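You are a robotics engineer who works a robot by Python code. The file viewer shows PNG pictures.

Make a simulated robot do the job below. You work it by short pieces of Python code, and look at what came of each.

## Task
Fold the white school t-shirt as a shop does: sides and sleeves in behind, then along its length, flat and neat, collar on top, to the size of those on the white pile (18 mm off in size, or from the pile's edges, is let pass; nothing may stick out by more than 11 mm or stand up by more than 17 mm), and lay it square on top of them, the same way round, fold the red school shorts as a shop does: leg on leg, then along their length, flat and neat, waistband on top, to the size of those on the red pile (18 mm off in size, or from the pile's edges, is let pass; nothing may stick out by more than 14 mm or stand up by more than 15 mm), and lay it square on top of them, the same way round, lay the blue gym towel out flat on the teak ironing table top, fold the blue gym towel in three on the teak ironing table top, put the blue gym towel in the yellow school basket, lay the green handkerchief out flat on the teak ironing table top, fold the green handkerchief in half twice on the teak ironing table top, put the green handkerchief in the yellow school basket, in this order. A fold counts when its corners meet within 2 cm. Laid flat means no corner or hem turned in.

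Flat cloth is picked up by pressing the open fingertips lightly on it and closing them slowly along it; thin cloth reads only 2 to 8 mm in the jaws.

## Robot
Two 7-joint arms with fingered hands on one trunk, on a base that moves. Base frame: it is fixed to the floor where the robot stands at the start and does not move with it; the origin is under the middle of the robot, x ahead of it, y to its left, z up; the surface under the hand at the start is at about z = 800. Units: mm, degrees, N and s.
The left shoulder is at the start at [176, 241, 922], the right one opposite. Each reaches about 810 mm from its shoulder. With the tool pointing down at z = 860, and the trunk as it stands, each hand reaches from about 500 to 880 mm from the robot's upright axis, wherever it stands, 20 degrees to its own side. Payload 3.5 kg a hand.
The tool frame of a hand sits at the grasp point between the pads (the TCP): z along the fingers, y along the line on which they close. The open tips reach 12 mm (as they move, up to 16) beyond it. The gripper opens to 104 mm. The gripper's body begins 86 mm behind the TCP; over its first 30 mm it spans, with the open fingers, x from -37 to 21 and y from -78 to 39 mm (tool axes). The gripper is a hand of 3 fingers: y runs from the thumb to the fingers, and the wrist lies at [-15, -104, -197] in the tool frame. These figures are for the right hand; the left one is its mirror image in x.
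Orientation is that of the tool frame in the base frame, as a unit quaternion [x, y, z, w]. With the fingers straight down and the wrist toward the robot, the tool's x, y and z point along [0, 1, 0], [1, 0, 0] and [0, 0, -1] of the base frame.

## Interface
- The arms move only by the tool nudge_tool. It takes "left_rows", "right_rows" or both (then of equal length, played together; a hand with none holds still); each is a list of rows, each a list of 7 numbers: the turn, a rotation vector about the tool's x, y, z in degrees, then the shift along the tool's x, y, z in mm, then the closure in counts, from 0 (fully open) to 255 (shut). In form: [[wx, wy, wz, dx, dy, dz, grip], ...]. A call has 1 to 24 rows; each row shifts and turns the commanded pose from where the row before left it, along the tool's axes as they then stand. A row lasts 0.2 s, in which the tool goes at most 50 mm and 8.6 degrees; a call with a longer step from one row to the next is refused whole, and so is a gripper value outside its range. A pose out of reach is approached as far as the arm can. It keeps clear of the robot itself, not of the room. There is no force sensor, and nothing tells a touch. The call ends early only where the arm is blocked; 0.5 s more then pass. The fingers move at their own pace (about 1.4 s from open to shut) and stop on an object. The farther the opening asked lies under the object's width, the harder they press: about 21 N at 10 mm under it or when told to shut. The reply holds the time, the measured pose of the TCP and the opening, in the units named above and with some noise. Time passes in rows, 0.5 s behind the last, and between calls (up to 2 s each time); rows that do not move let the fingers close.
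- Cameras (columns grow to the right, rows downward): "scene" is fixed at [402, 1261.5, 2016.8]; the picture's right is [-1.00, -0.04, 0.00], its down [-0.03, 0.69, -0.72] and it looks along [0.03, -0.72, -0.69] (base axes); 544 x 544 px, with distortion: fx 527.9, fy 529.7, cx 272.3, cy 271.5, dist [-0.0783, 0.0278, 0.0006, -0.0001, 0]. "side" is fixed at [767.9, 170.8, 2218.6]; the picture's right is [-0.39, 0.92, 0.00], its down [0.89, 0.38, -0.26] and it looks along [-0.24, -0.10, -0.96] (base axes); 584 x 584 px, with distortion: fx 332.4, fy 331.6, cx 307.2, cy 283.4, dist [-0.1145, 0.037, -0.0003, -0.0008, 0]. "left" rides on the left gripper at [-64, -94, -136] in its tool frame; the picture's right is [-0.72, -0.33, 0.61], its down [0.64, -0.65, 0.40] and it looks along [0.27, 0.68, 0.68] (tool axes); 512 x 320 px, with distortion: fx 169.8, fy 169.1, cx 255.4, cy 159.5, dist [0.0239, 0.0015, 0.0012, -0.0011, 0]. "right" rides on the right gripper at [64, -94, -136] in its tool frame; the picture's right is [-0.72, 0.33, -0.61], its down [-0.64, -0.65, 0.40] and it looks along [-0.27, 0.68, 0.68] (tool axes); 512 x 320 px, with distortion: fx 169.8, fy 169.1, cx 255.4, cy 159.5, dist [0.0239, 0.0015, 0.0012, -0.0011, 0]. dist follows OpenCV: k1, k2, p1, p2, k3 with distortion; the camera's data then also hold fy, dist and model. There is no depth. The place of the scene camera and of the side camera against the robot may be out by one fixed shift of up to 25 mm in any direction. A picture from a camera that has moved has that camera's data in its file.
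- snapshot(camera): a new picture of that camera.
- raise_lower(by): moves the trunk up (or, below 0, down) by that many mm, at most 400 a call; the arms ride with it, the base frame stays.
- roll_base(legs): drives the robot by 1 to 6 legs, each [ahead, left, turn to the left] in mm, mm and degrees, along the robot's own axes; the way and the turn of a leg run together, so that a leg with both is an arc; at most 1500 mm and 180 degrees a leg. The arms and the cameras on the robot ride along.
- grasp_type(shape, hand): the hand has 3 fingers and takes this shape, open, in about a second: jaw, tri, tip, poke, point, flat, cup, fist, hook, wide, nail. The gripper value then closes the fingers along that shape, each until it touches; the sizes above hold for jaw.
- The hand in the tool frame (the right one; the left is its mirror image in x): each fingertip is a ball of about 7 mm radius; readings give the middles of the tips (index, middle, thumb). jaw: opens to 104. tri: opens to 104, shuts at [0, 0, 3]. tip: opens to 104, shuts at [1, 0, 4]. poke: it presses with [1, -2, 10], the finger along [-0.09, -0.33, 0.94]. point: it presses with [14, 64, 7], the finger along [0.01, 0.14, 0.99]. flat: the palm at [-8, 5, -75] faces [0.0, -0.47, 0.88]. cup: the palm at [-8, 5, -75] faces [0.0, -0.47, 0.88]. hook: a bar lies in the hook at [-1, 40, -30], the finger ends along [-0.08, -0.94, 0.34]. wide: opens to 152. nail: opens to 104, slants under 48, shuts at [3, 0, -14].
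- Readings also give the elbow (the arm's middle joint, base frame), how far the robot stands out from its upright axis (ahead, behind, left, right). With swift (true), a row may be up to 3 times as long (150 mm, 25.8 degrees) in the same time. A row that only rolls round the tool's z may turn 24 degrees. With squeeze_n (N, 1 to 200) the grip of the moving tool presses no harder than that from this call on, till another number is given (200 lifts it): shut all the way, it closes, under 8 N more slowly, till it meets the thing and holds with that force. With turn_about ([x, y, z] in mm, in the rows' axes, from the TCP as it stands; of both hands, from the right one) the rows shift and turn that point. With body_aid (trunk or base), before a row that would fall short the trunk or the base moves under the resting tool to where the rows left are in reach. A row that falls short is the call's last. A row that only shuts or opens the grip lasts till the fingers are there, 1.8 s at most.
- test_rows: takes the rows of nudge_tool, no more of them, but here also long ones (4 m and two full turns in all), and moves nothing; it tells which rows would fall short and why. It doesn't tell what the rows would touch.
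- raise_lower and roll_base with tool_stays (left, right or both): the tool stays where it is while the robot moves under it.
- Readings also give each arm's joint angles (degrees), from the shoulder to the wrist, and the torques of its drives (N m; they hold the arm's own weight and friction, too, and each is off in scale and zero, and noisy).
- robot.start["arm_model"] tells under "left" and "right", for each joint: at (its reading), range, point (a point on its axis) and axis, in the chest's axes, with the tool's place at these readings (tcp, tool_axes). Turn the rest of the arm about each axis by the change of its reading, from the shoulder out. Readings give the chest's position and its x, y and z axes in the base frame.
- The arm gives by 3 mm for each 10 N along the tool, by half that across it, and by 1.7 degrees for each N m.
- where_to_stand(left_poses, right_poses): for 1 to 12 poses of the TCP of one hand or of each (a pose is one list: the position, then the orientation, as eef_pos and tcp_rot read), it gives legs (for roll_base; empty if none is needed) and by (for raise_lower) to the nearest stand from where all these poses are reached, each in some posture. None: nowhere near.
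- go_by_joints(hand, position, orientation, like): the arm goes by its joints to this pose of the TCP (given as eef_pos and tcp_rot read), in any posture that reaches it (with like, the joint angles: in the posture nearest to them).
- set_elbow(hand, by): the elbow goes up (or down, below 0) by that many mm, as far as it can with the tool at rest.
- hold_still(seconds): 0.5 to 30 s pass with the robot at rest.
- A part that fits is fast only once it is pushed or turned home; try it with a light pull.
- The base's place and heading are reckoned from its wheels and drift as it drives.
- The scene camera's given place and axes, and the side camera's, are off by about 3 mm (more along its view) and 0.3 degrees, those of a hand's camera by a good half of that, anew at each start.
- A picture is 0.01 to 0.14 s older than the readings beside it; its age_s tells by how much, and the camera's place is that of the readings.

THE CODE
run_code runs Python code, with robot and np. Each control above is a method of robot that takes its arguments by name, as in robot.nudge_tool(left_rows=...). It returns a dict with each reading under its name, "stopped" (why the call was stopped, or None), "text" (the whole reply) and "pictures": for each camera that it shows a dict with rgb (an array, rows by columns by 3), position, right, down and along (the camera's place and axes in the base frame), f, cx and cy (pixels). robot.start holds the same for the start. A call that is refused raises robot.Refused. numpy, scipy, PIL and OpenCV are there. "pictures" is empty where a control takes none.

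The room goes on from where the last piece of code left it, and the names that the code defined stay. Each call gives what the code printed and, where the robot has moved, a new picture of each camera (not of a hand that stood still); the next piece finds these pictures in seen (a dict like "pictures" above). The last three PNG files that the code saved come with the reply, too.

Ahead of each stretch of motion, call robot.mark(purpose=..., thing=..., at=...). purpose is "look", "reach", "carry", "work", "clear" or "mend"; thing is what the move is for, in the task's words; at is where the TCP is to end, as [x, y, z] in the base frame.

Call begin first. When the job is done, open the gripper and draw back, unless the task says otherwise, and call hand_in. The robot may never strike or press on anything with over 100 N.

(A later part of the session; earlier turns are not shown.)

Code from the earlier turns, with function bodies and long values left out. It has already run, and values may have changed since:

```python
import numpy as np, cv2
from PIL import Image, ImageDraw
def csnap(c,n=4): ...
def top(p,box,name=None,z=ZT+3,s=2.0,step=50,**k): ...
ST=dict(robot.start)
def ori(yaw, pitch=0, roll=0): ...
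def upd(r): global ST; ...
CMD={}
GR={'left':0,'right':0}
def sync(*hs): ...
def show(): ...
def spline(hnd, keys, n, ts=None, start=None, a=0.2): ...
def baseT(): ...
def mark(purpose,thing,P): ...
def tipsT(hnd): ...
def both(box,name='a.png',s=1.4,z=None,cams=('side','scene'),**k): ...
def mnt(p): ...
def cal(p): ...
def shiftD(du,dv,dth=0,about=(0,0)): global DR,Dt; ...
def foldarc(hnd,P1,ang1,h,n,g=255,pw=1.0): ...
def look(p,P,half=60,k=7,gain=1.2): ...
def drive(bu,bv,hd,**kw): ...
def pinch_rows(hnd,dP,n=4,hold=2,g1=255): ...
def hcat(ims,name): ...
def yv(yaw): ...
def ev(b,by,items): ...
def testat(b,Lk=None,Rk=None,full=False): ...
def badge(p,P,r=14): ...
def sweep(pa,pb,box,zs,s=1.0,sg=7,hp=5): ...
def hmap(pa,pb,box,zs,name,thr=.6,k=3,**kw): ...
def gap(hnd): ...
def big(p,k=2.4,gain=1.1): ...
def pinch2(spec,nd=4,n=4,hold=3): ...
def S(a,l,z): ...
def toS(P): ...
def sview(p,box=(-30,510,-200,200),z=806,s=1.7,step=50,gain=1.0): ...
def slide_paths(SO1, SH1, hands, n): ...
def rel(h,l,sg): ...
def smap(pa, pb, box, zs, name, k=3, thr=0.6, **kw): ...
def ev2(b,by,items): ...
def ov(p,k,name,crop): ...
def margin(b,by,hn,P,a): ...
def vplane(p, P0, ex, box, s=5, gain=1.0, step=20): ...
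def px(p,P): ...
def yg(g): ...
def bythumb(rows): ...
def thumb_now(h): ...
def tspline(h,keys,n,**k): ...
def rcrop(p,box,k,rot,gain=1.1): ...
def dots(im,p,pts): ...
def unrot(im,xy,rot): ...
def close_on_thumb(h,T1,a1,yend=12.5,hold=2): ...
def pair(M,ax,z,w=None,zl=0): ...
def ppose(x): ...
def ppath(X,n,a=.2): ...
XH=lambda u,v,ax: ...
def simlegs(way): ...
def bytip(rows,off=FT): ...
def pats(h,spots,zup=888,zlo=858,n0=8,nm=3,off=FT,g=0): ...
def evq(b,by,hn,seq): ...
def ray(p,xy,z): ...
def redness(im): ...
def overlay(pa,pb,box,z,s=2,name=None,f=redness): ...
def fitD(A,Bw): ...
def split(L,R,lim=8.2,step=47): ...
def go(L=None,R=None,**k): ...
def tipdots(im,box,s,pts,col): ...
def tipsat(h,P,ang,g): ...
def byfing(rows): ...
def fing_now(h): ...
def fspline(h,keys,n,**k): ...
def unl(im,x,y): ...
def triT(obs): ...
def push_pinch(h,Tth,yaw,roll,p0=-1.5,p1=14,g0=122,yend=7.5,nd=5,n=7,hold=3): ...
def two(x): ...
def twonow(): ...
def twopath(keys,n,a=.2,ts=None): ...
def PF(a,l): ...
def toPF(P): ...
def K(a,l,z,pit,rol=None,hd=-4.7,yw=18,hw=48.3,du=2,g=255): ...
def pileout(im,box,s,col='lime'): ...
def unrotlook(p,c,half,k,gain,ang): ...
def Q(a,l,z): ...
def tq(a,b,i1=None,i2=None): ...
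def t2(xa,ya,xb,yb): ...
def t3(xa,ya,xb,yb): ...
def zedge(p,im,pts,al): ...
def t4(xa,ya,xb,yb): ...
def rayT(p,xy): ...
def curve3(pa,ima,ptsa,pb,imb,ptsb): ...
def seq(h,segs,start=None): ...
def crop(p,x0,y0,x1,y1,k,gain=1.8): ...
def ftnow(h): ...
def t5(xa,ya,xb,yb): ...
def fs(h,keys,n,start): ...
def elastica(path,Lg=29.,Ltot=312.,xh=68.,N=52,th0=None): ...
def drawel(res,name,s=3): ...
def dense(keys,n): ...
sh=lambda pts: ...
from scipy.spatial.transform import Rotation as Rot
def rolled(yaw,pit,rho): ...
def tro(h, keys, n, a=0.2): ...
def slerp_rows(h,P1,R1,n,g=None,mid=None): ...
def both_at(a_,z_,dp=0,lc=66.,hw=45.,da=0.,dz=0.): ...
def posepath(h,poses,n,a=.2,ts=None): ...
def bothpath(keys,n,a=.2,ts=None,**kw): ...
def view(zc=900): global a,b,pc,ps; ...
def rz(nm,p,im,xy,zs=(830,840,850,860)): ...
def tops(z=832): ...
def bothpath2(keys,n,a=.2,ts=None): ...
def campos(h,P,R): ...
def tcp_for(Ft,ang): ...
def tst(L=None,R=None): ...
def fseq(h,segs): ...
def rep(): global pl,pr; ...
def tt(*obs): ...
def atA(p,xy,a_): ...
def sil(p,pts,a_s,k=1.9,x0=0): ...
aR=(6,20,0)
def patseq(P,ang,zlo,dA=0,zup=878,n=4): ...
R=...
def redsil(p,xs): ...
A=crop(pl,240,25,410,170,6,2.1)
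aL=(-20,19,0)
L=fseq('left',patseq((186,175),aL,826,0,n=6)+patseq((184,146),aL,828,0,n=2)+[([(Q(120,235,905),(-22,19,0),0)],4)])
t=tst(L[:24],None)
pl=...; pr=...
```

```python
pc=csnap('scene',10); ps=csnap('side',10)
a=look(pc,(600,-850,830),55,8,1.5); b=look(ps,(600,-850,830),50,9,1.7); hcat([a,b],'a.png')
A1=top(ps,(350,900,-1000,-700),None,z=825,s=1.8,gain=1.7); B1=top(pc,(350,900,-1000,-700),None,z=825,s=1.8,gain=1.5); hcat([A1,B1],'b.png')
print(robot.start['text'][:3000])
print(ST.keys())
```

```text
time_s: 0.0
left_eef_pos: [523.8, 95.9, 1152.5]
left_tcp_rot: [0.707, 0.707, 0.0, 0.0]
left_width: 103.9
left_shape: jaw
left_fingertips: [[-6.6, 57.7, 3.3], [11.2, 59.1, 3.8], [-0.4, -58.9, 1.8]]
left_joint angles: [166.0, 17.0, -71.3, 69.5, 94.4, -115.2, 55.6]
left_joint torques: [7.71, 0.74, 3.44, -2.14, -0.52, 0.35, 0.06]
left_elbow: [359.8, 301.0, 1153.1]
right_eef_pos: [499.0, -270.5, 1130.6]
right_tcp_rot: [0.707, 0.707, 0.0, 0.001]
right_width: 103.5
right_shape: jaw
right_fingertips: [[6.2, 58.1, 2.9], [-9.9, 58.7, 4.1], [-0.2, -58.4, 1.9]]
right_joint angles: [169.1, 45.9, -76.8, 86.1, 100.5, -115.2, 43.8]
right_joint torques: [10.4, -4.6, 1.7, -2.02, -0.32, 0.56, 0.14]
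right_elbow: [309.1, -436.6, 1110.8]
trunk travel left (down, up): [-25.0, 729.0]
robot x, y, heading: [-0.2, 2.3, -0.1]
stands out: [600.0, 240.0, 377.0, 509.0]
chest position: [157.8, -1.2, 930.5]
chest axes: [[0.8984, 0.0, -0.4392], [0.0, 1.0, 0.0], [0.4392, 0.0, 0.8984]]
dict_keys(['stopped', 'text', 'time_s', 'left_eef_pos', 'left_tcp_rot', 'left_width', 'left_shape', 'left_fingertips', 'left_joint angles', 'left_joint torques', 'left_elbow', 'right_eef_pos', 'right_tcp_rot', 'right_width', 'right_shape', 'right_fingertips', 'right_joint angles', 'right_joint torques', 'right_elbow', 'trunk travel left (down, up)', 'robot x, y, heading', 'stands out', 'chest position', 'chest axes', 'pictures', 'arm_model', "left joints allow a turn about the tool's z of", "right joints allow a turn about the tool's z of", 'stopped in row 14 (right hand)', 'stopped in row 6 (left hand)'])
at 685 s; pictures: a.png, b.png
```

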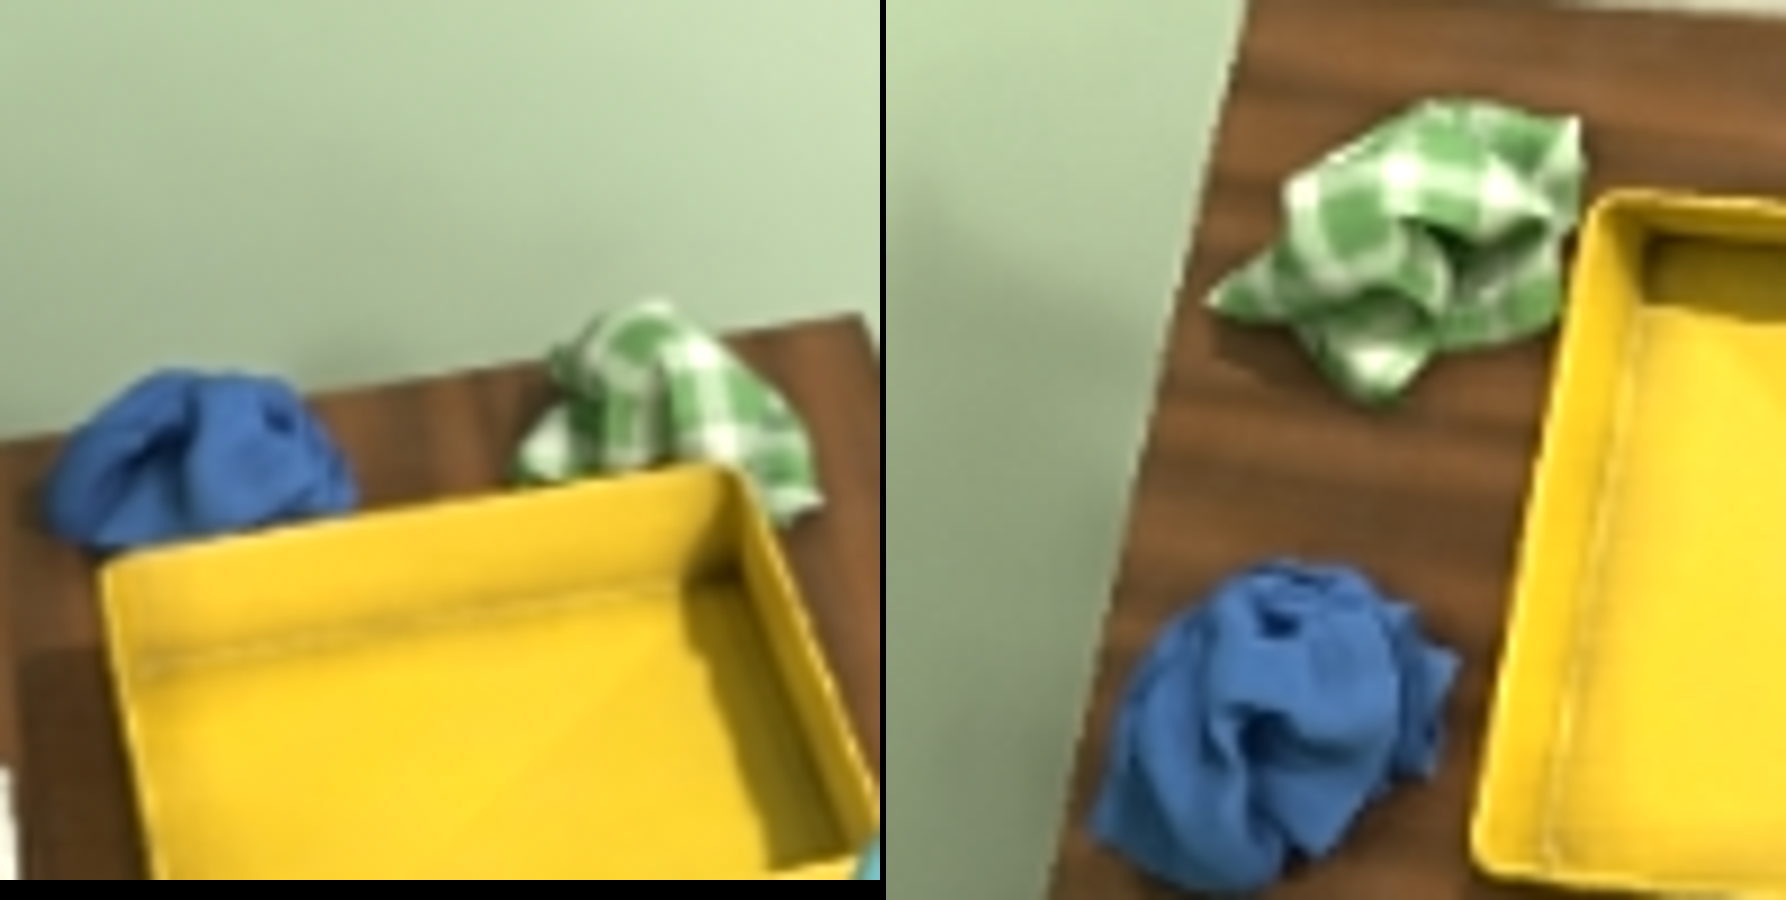

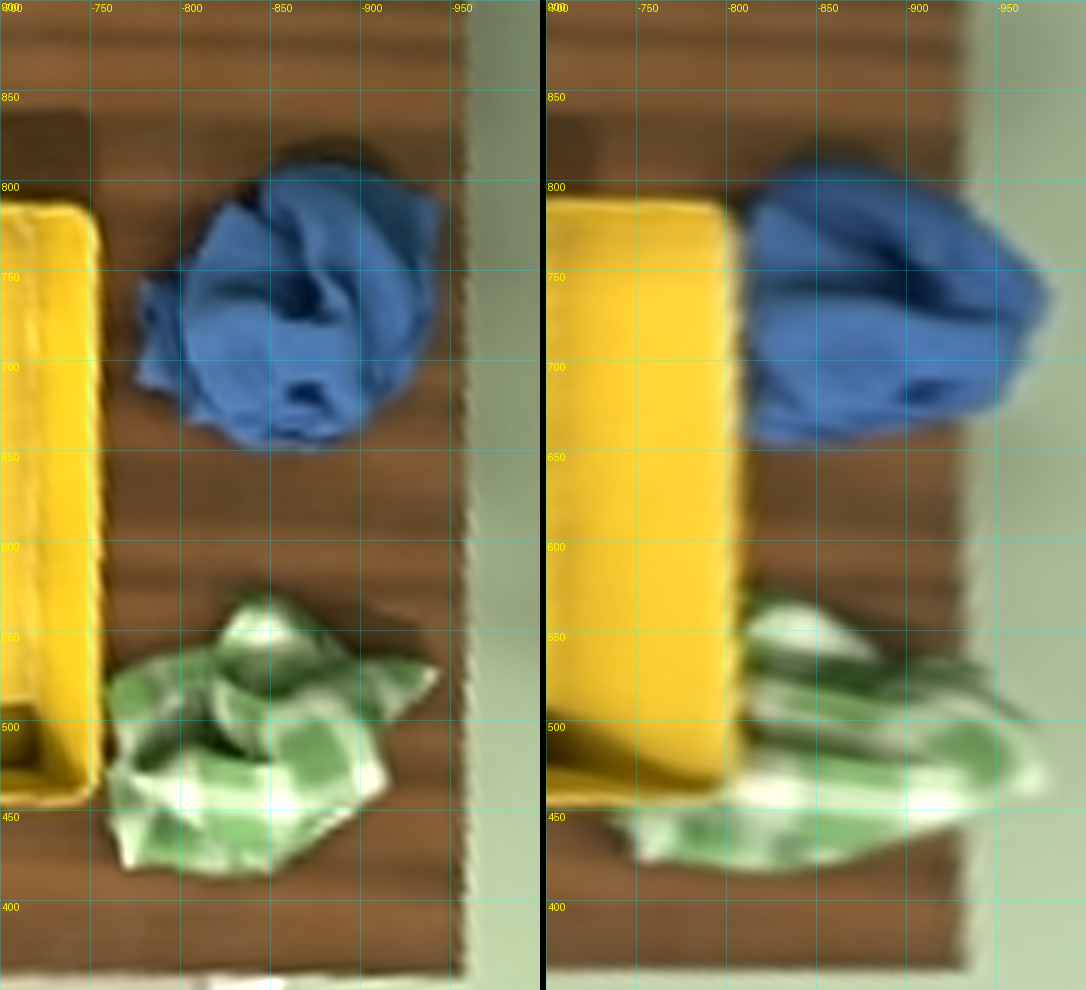

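```python
mark('clear','red school shorts',CMD['left'][0]+[0,0,120])
r=upd(robot.raise_lower(by=120)); sync(); print(r['stopped'])
for h in ('left','right'):
    r=robot.grasp_type(shape='jaw',hand=h); upd(r); GR[h]=0
sync()
def rel(b,P,ang):
    u,v,h0=baseT(); Rz=Rot.from_euler('z',h0-b[2],degrees=True).as_matrix()
    return Rz@(np.array(P,float)-[b[0],b[1],0])+[u,v,0],(ang[0]+h0-b[2],ang[1],ang[2])
Bt=(110,-500,0)
PR,aR=rel(Bt,(635,-850,965),(-8,0,0)); PL,aL=rel(Bt,(640,-290,1020),(-15,20,0))
L=spline('left',[(PL,aL,60)],11); R=spline('right',[(PR,aR,60)],11)
t=tst(L,R); print(t); show()
if 'every' in t:
    mark('reach','blue gym towel',PR)
    go(L,R); show(); print(ST['left_elbow'],ST['right_elbow'],ST['stands out'])
```

```text
None
every row is in reach
left P [886.  488.  977.5] ypr [-21.6  19.2   0.2] w 100.9 meas-cmd [0. 0. 0.] tips [[-6.0, 57.2, 3.1], [11.6, 59.1, 3.8], [0.1, -59.9, 0.8]] tipz [986.4 986.4 950. ]
     q [81.9, 34.1, -63.5, 72.5, 52.6, -47.0, 21.6] tau [13.81, 1.48, 6.11, 1.88, -0.19, 0.72, 0.08]
right P [883.6 149.4 970.9] ypr [ 6.4 19.7  0. ] w 99.2 meas-cmd [0. 0. 0.] tips [[5.9, 56.9, 3.0], [-11.6, 62.6, 2.4], [8.5, -51.5, 4.2]] tipz [980.2 982.7 942.6]
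     q [82.4, 21.5, -63.2, 63.9, 38.3, -50.1, 33.7] tau [22.66, 0.01, 3.3, 3.23, -0.26, 0.74, 0.11]
left P [ 688.9  516.8 1020.9] ypr [-19.3  19.9   0.1] w 76.6 meas-cmd [ 1.  -0.4  0.9] tips [[-5.6, 43.7, 4.8], [11.3, 44.2, 3.7], [-0.4, -41.7, 4.1]] tipz [1024.2 1025.5  995.9]
     q [73.7, 62.5, -56.9, 129.5, 44.1, -66.5, 51.8] tau [8.64, 2.68, 6.08, 0.12, -0.52, 0.47, 0.02]
right P [639.2 -41.4 966.7] ypr [-12.6  -0.2  -0.2] w 76.5 meas-cmd [-0.6 -0.6  1.7] tips [[6.3, 44.4, 5.0], [-10.8, 44.9, 3.9], [0.6, -43.8, 2.9]] tipz [954.6 955.7 956.9]
     q [70.9, 68.6, -54.2, 115.3, 56.0, -78.6, 50.8] tau [13.7, 2.71, 4.32, 1.21, -0.36, 0.38, 0.12]
[158.8, 905.6, 1100.6] [329.7, -89.7, 1108.1] [599.0, 240.0, 568.0, 586.0]
at 691 s; pictures: scene, right, left, side
```

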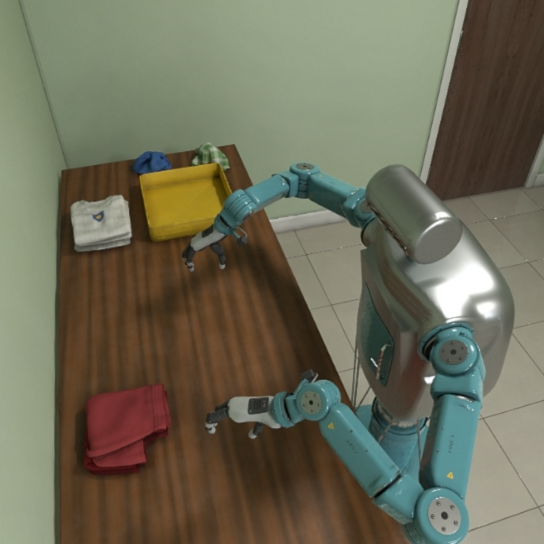

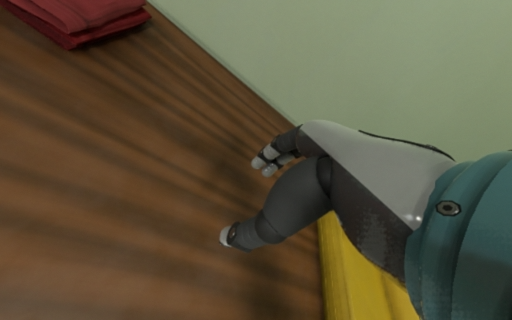

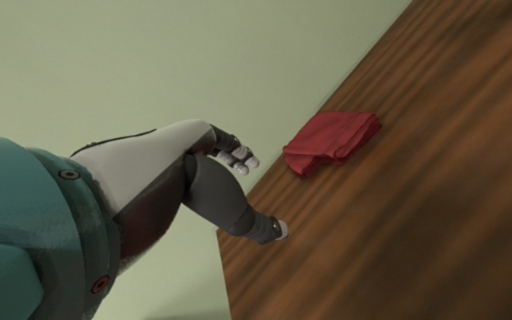

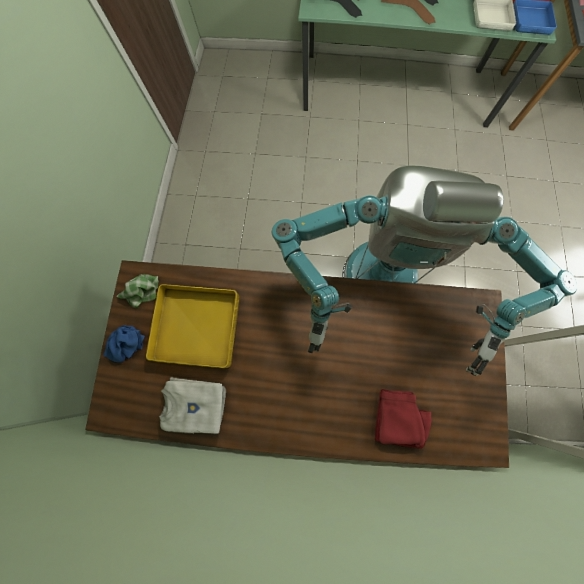

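```python
mark('reach','blue gym towel',(635,-890,965))
r=drive(110,-540,0); print(r['stopped'])
pl=csnap('left',4); pr=csnap('right',6); ps=csnap('side',6); pc=csnap('scene',6)
hcat([big(pr,3.4,1.5)],'a.png'); hcat([big(pl,2,1.4)],'b.png')
show()
```

```text
base [ 100.6 -528.7   -0.7] t 695.9
None
left P [ 640.7 -329.9 1022.2] ypr [-15.9  19.9   0. ] w 82.7 meas-cmd [0. 0. 0.] tips [[-6.8, 45.9, 4.1], [11.3, 45.9, 3.7], [-0.6, -47.8, 4.3]] tipz [1026.9 1027.3  994.9]
     q [73.8, 62.3, -56.9, 129.4, 44.2, -66.7, 51.8] tau [7.99, 3.42, 6.36, 0.46, -0.54, 0.58, 0.06]
right P [ 626.4 -888.8  967.3] ypr [-9.  -0.5 -0.1] w 78.2 meas-cmd [0. 0. 0.] tips [[5.9, 46.0, 5.2], [-10.2, 47.2, 4.7], [0.0, -48.2, 3.4]] tipz [954.7 955.2 957.3]
     q [71.0, 68.5, -54.2, 115.1, 56.2, -78.6, 50.6] tau [13.3, 2.82, 4.09, 1.3, -0.4, 0.37, 0.15]
at 696 s; pictures: scene, right, left, side, a.png, b.png
```

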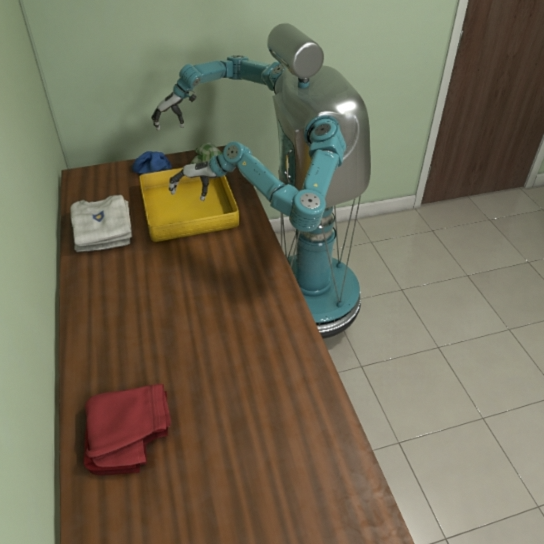

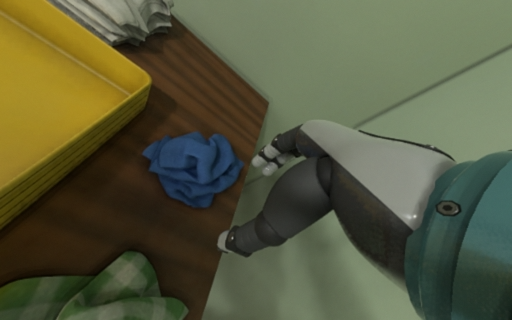

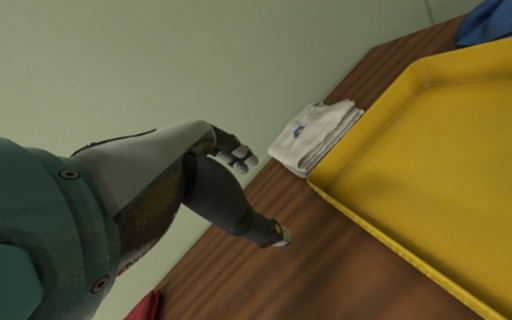

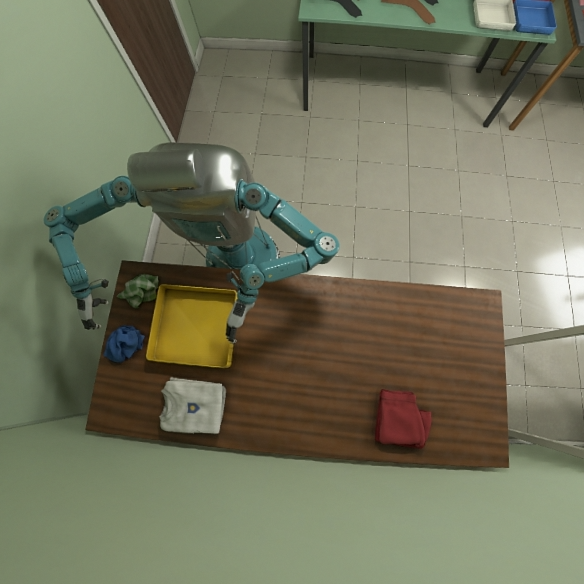

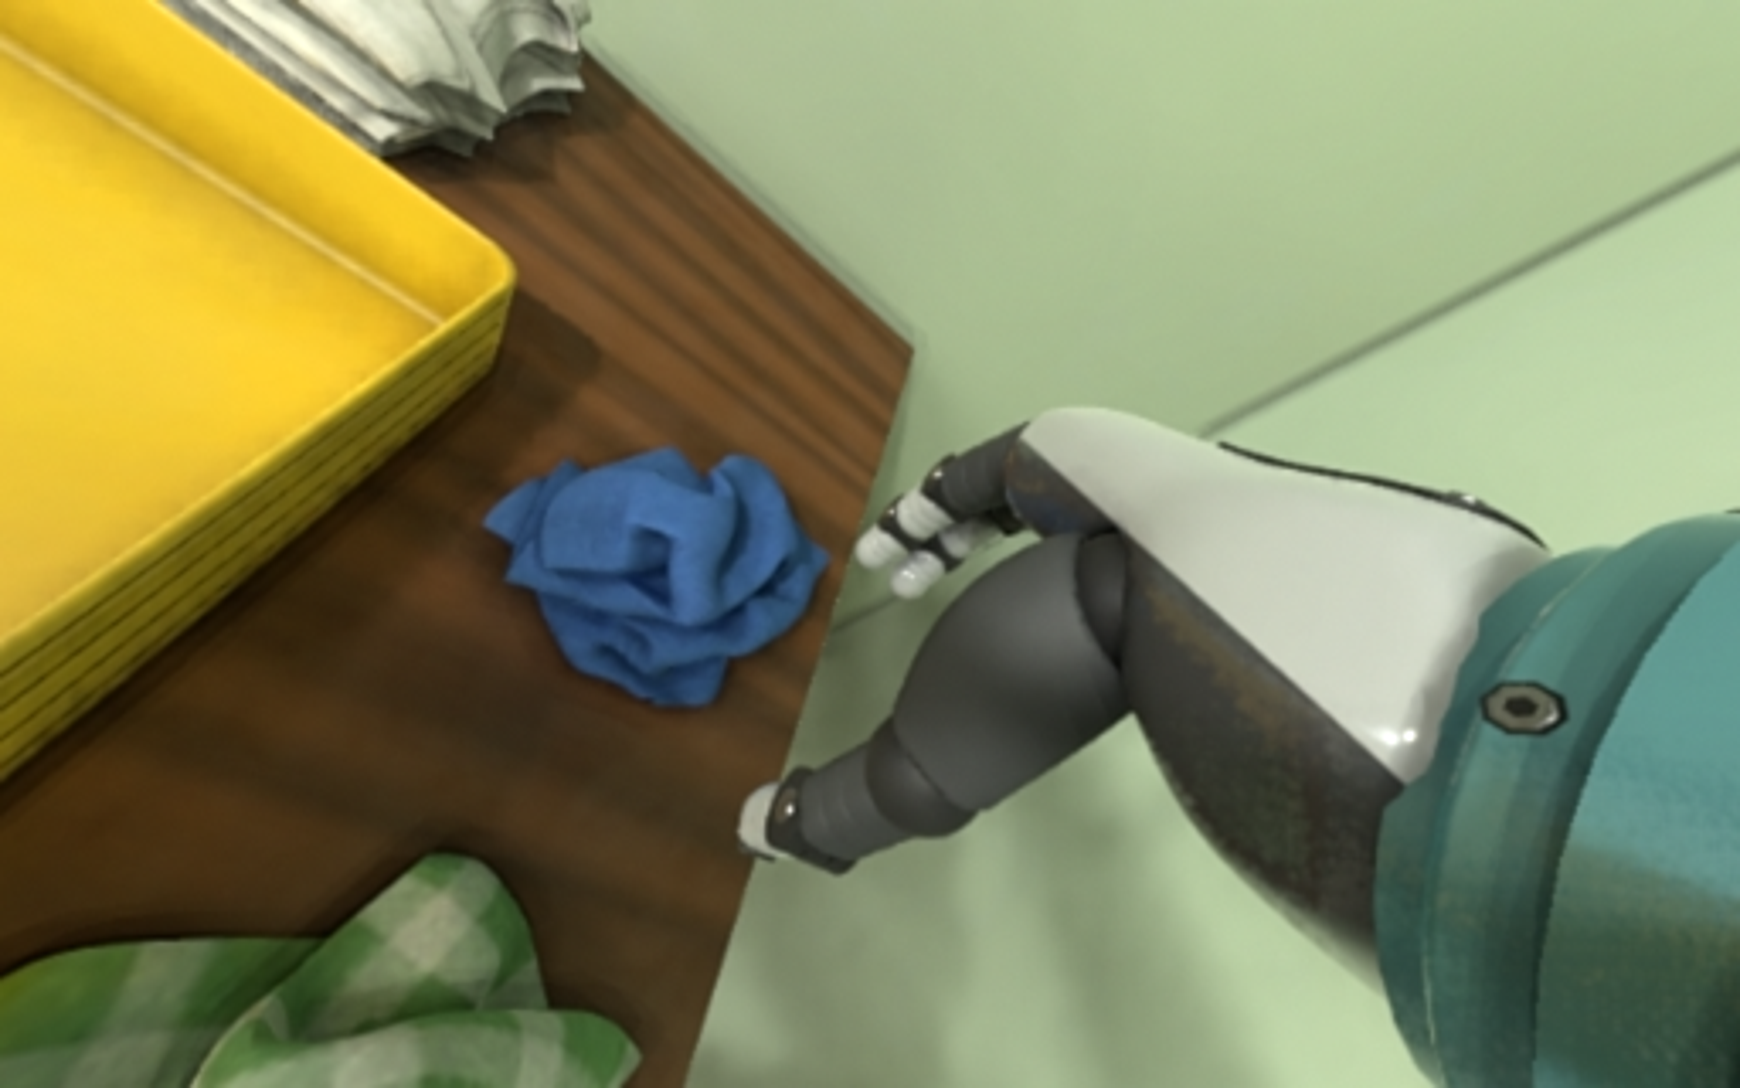

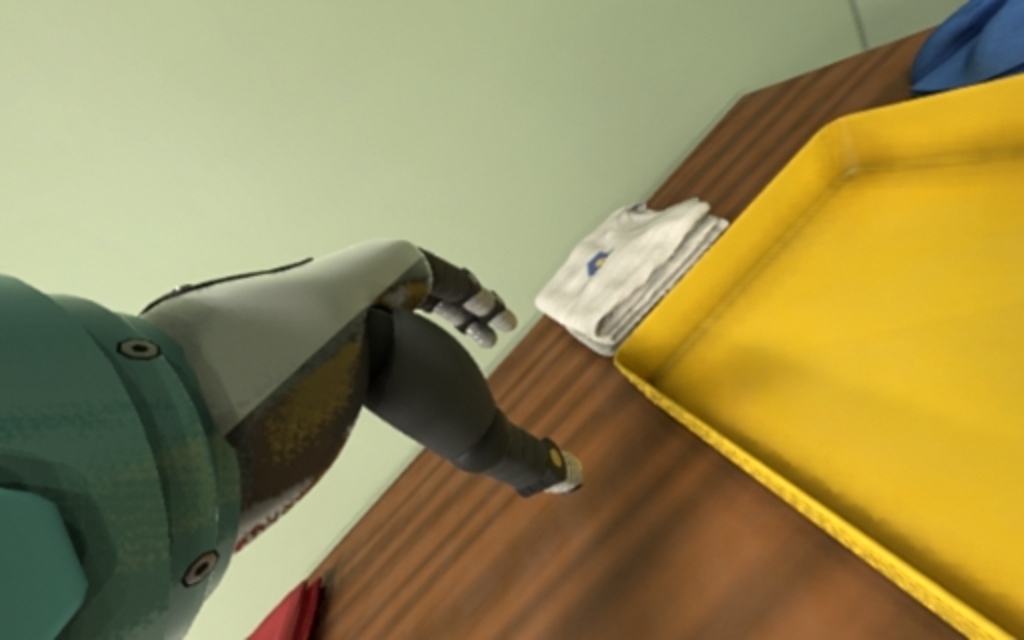

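```python
pr=csnap('right',10); pl=csnap('left',6)
bx=(430,1130,-1010,-360)
A1=top(pr,bx,None,z=800.5,s=1.3,gain=1.5); B1=top(ps,bx,None,z=800.5,s=1.3,gain=1.5); hcat([A1,B1],'a.png')
A1=top(pr,(430,830,-790,-360),None,z=871,s=1.5,gain=1.2); B1=top(ps,(430,830,-790,-360),None,z=871,s=1.5,gain=1.2); C1=top(pl,(430,830,-790,-360),None,z=871,s=1.5,gain=1.2); hcat([A1,B1,C1],'b.png')
B=crop(pr,135,120,255,215,12,2.0); hcat([B],'c.png')
print(ray(pr,(913/3.4-.35,348/3.4-.35),800.5), ray(pl,(743/2-.25,95/2-.25),800.5))
```

```text
[1088.05740133 -963.41687023] [1090.62681932 -958.30728333]
at 696 s; pictures: a.png, b.png, c.png
```

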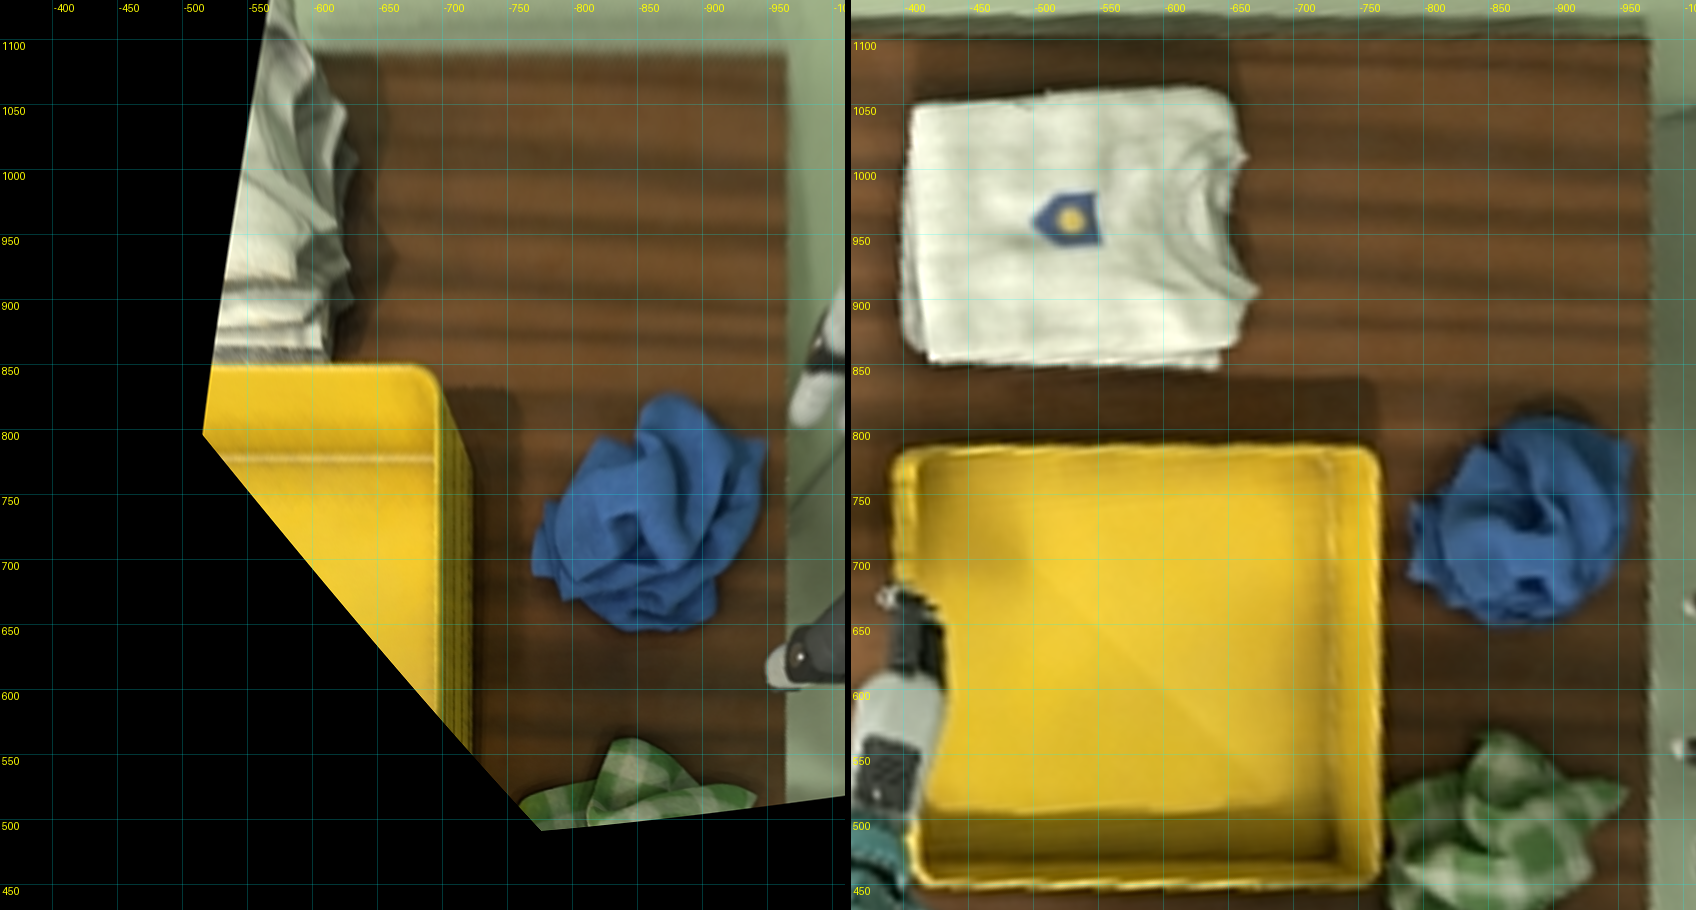

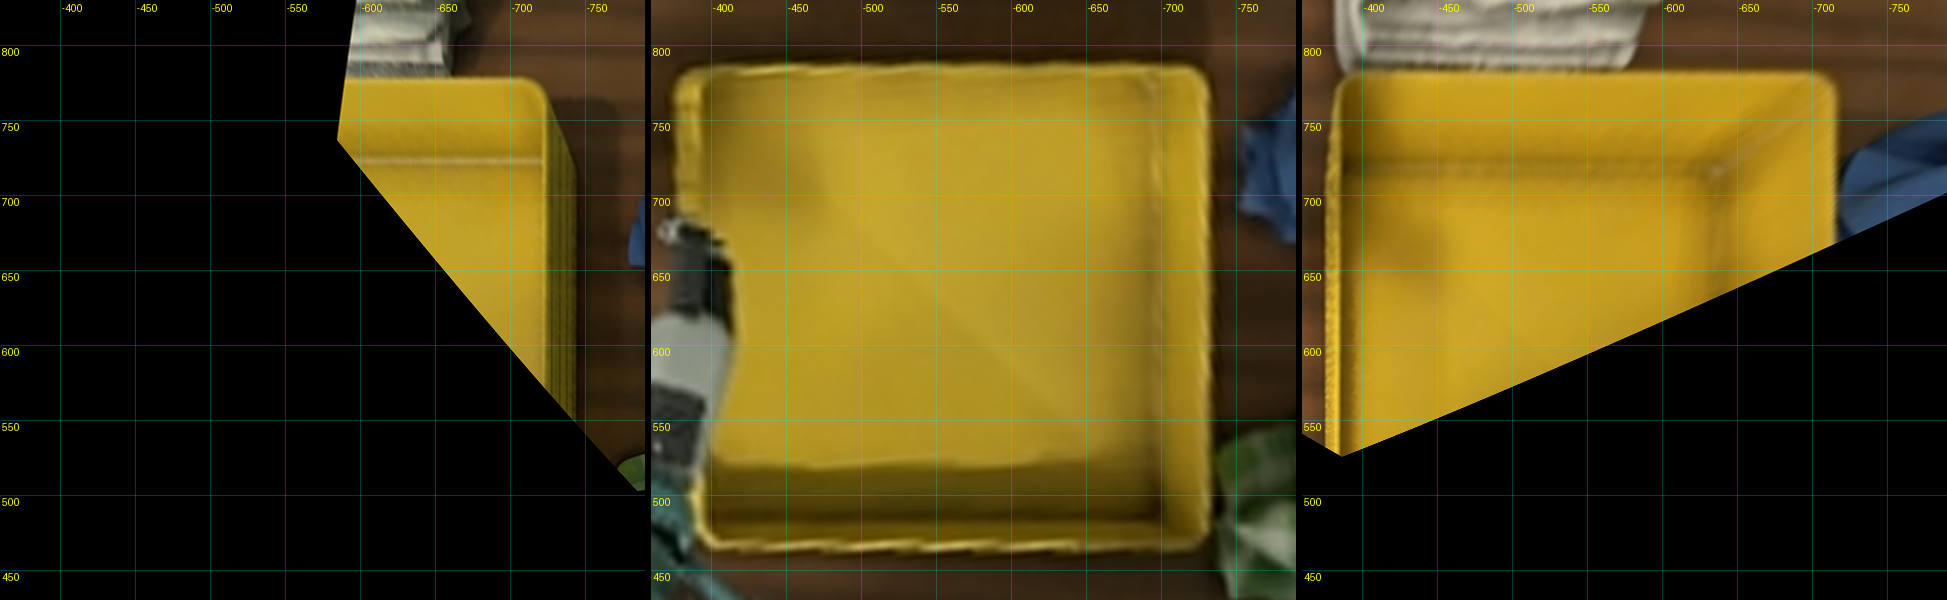

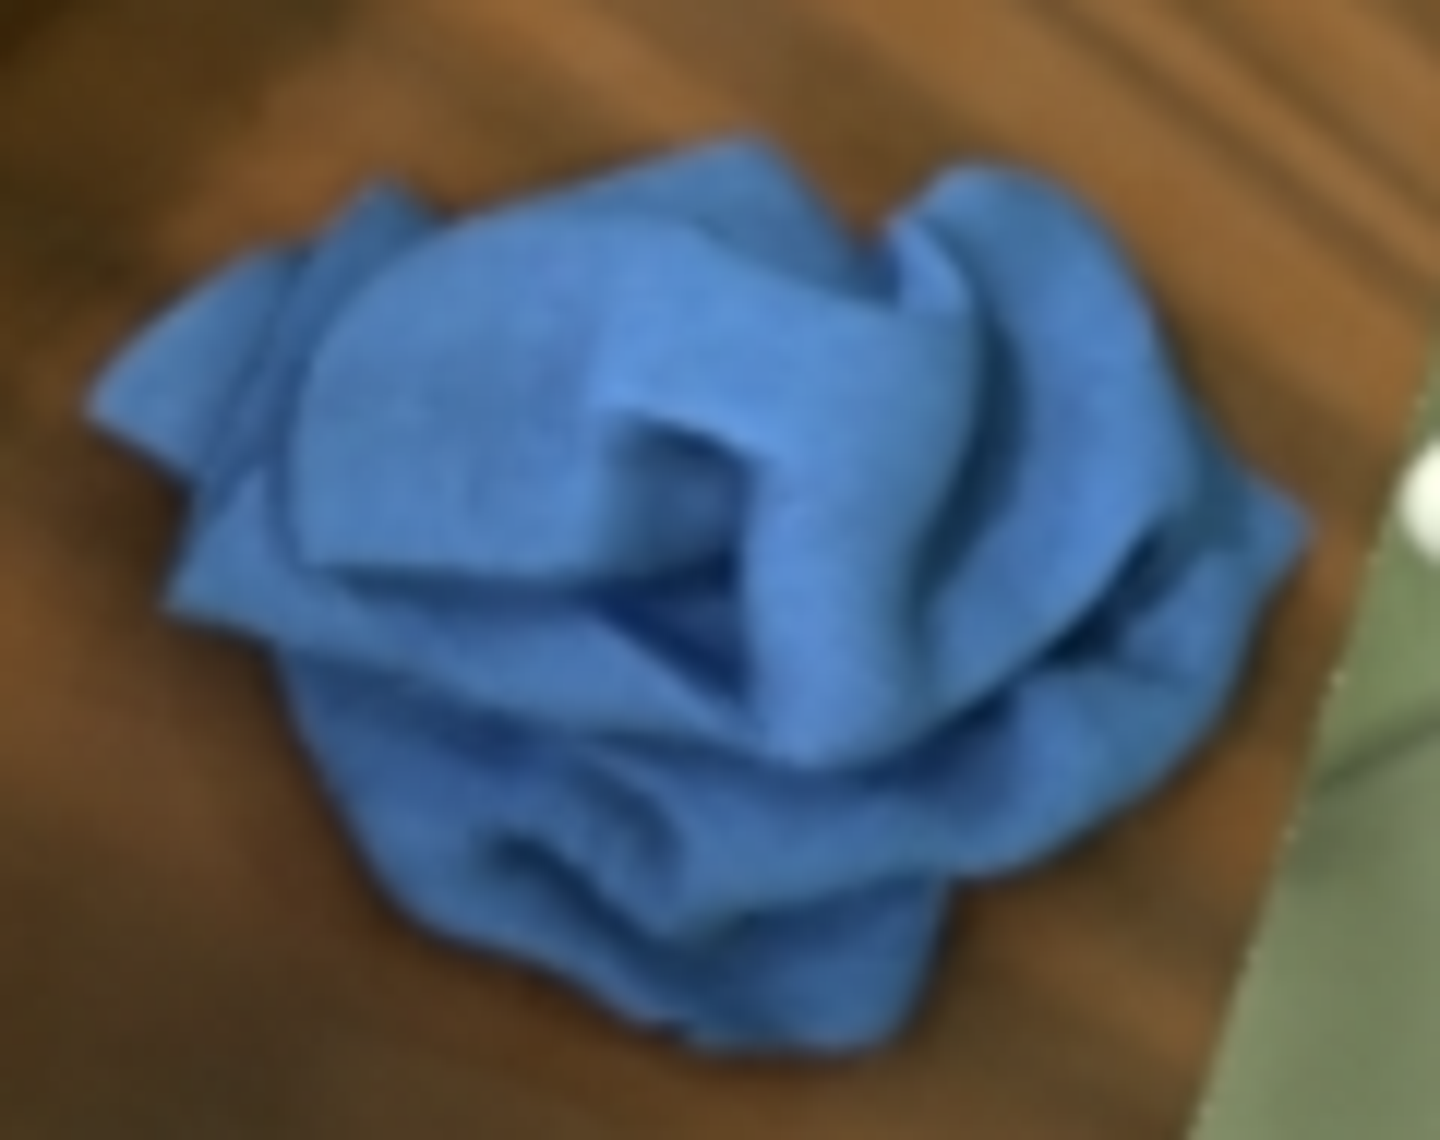

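```python
shiftD(7,-10)
pr=csnap('right',10); ps=csnap('side',12); pc=csnap('scene',10)
B=crop(pr,135,120,255,215,8,2.0); b=crop(ps,100,320,150,368,16,2.0); hcat([B,b],'a.png')
ims=[top(pr,(630,840,-970,-750),None,z=z,s=3,gain=1.9) for z in (805,835)]+[top(ps,(630,840,-970,-750),None,z=835,s=3,gain=2)]
hcat(ims,'b.png')
g=hmap(pr,ps,(630,840,-970,-750),np.arange(800,900,2.),'c.png',k=4,thr=.5)
```

```text
(picture shrunk)
at 696 s; pictures: a.png, b.png, c.png
```

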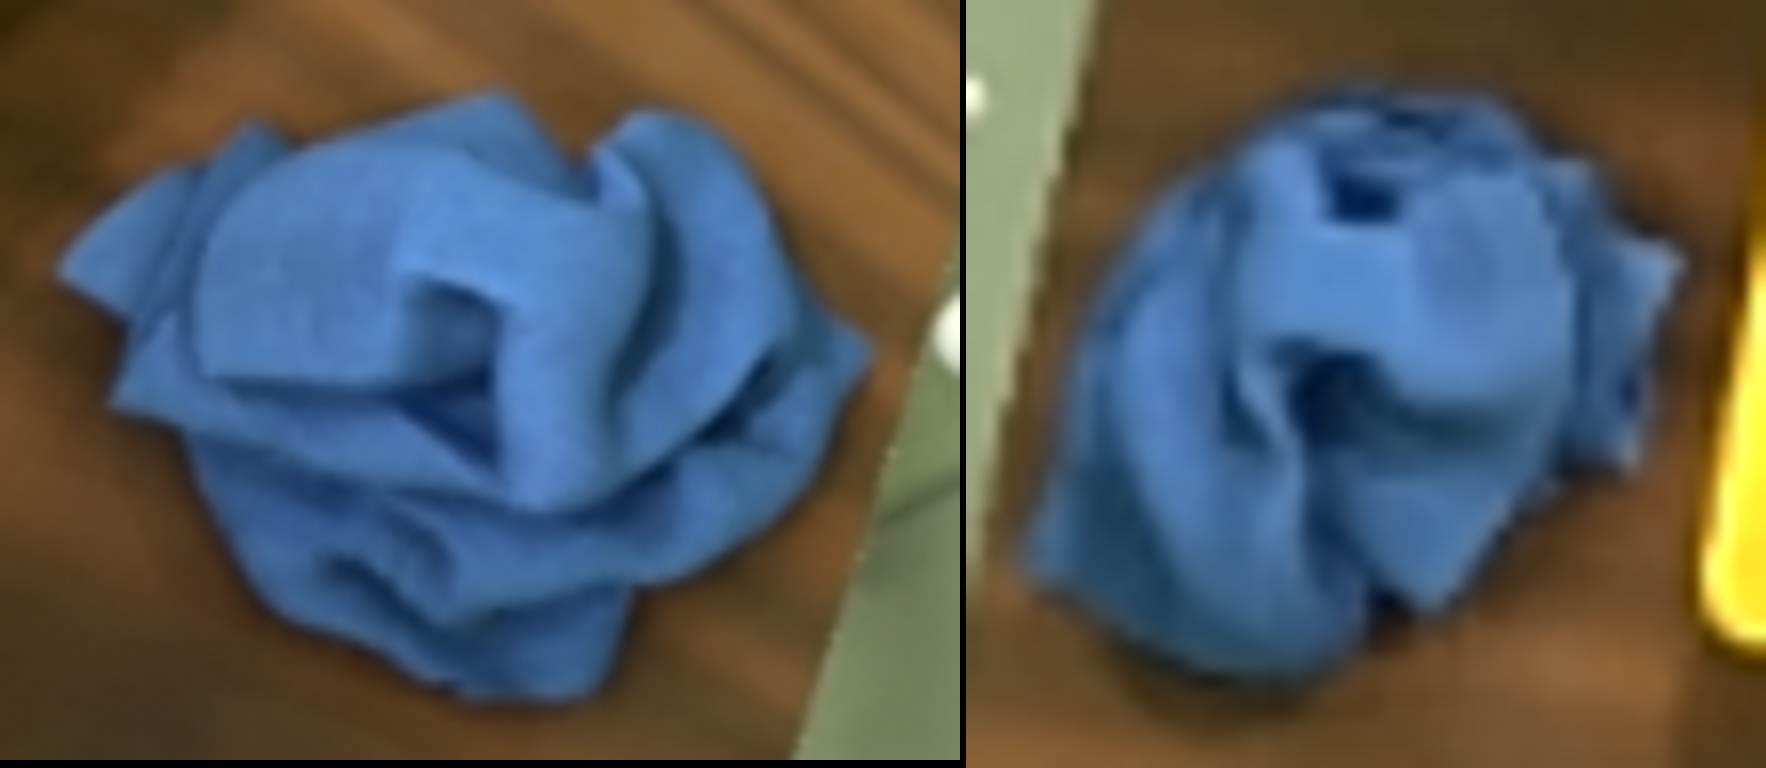

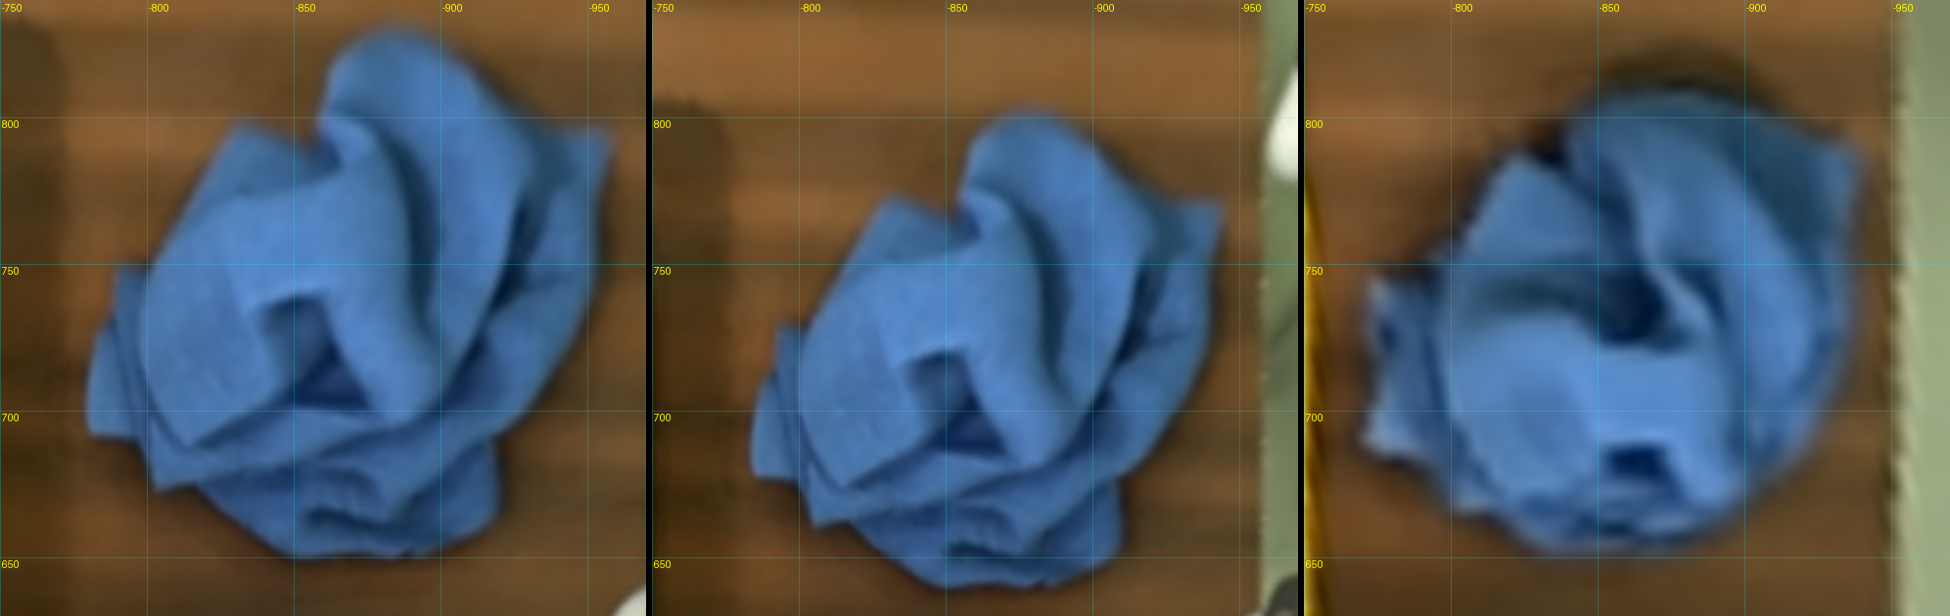

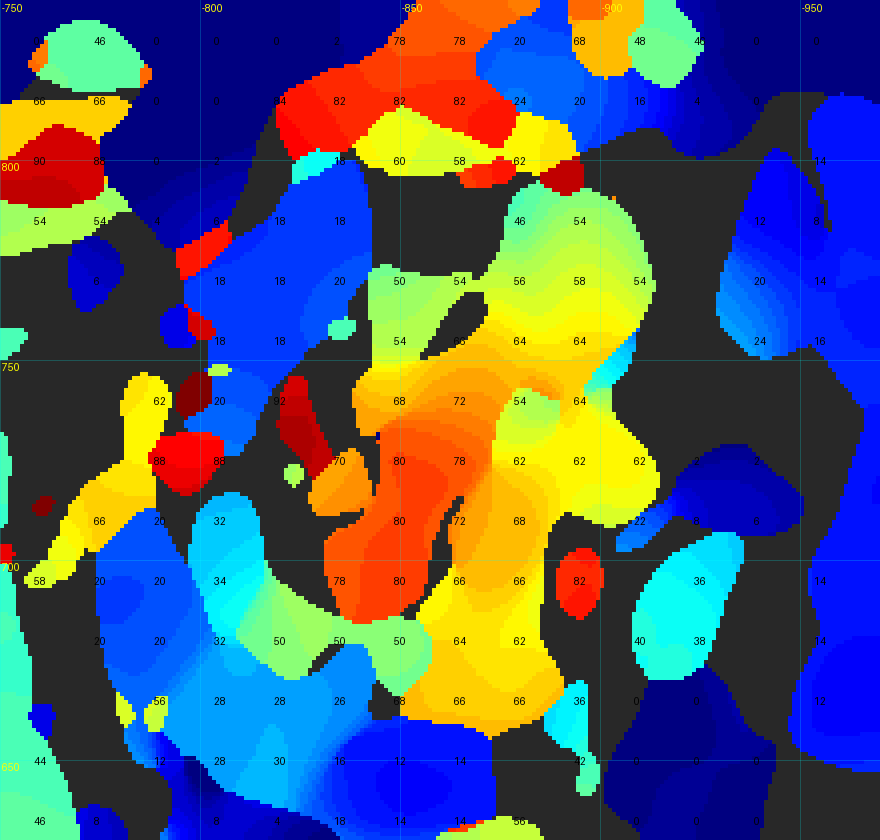

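```python
def tT(*obs):
    P,res=triT([(p,unl(im,x,y)) for p,im,x,y in obs]); return np.round(P,1).tolist(),np.round(res,1).tolist()
print('top flap',tT((pr,B,207,378),(ps,b,1528-966,180)))
print('2nd flap',tT((pr,B,110,403),(ps,b,1590-966,163)))
print('low tip',tT((pr,B,58,272),(ps,b,1685-966,255)))
print('far tip',tT((pr,B,502,90),(ps,b,1435-966,610)))
print('right tip',tT((pr,B,873,350),(ps,b,1030-966,575)))
print('hole tl',tT((pr,B,405,272),(ps,b,1402-966,222)))
print('hole tr',tT((pr,B,505,305),(ps,b,1325-966,222)))
print('tip 3',tT((pr,B,255,122),(ps,b,1635-966,470)))
```

```text
top flap ([672.1, -815.7, 838.9], [0.4, 0.4])
2nd flap ([664.7, -805.0, 827.6], [0.9, 0.9])
low tip ([687.1, -781.4, 814.9], [1.1, 1.1])
far tip ([786.6, -830.2, 818.1], [0.0, 0.0])
right tip ([789.8, -954.4, 808.0], [1.4, 1.4])
hole tl ([690.1, -831.0, 873.5], [1.8, 1.8])
hole tr ([692.2, -848.8, 878.6], [1.3, 1.3])
tip 3 ([745.4, -789.2, 806.8], [2.0, 2.0])
at 696 s; pictures: none, as the robot has not moved
```

```python
aR=(6,5,-18); Pg=np.array([697,-817,845.]); zt=ori(*aR)[:,2]
R=spline('right',[((672,-835,945),(0,3,-10),200),(Pg-48*zt,aR,193)],8)
t=tst(None,R); print(t)
if 'every' in t:
    mark('reach','blue gym towel',R[-1][0])
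    go(None,R); show()
    pr=csnap('right',6); ps=csnap('side',6)
    B=crop(pr,130,100,330,300,5,2.0); 
    d=ImageDraw.Draw(B)
    for T in tipsat('right',Pg,aR,193)+[np.array([672,-815.7,838.9]),np.array([664.7,-805,827.6])]:
        x,y=px(pr,T); x=(x+.5-130)*5; y=(y+.5-100)*5; d.ellipse([x-5,y-5,x+5,y+5],outline='red')
    hcat([B,crop(ps,90,300,170,380,11,1.9)],'a.png')
```

```text
every row is in reach
left P [ 647.6 -340.3 1022.2] ypr [-15.9  19.9   0. ] w 82.7 meas-cmd [-0.  -0.4  0. ] tips [[-6.8, 45.9, 4.1], [11.3, 45.9, 3.7], [-0.6, -47.8, 4.3]] tipz [1026.9 1027.3  994.9]
     q [73.8, 62.3, -56.8, 129.4, 44.2, -66.7, 51.8] tau [7.93, 3.56, 6.17, 0.34, -0.62, 0.57, 0.09]
right P [ 689.3 -804.1  890. ] ypr [  6.    5.3 -18.1] w 23.5 meas-cmd [-2.  -1.3 -0.5] tips [[5.9, 18.6, 3.6], [-10.5, 18.9, 3.1], [0.1, -21.0, 3.5]] tipz [879.4 885.  877.8]
     q [69.5, 46.3, -67.3, 108.1, 28.2, -79.6, 44.6] tau [15.7, 1.81, 3.99, 2.84, -0.5, 0.43, 0.23]
at 698 s; pictures: scene, right, side, a.png
```

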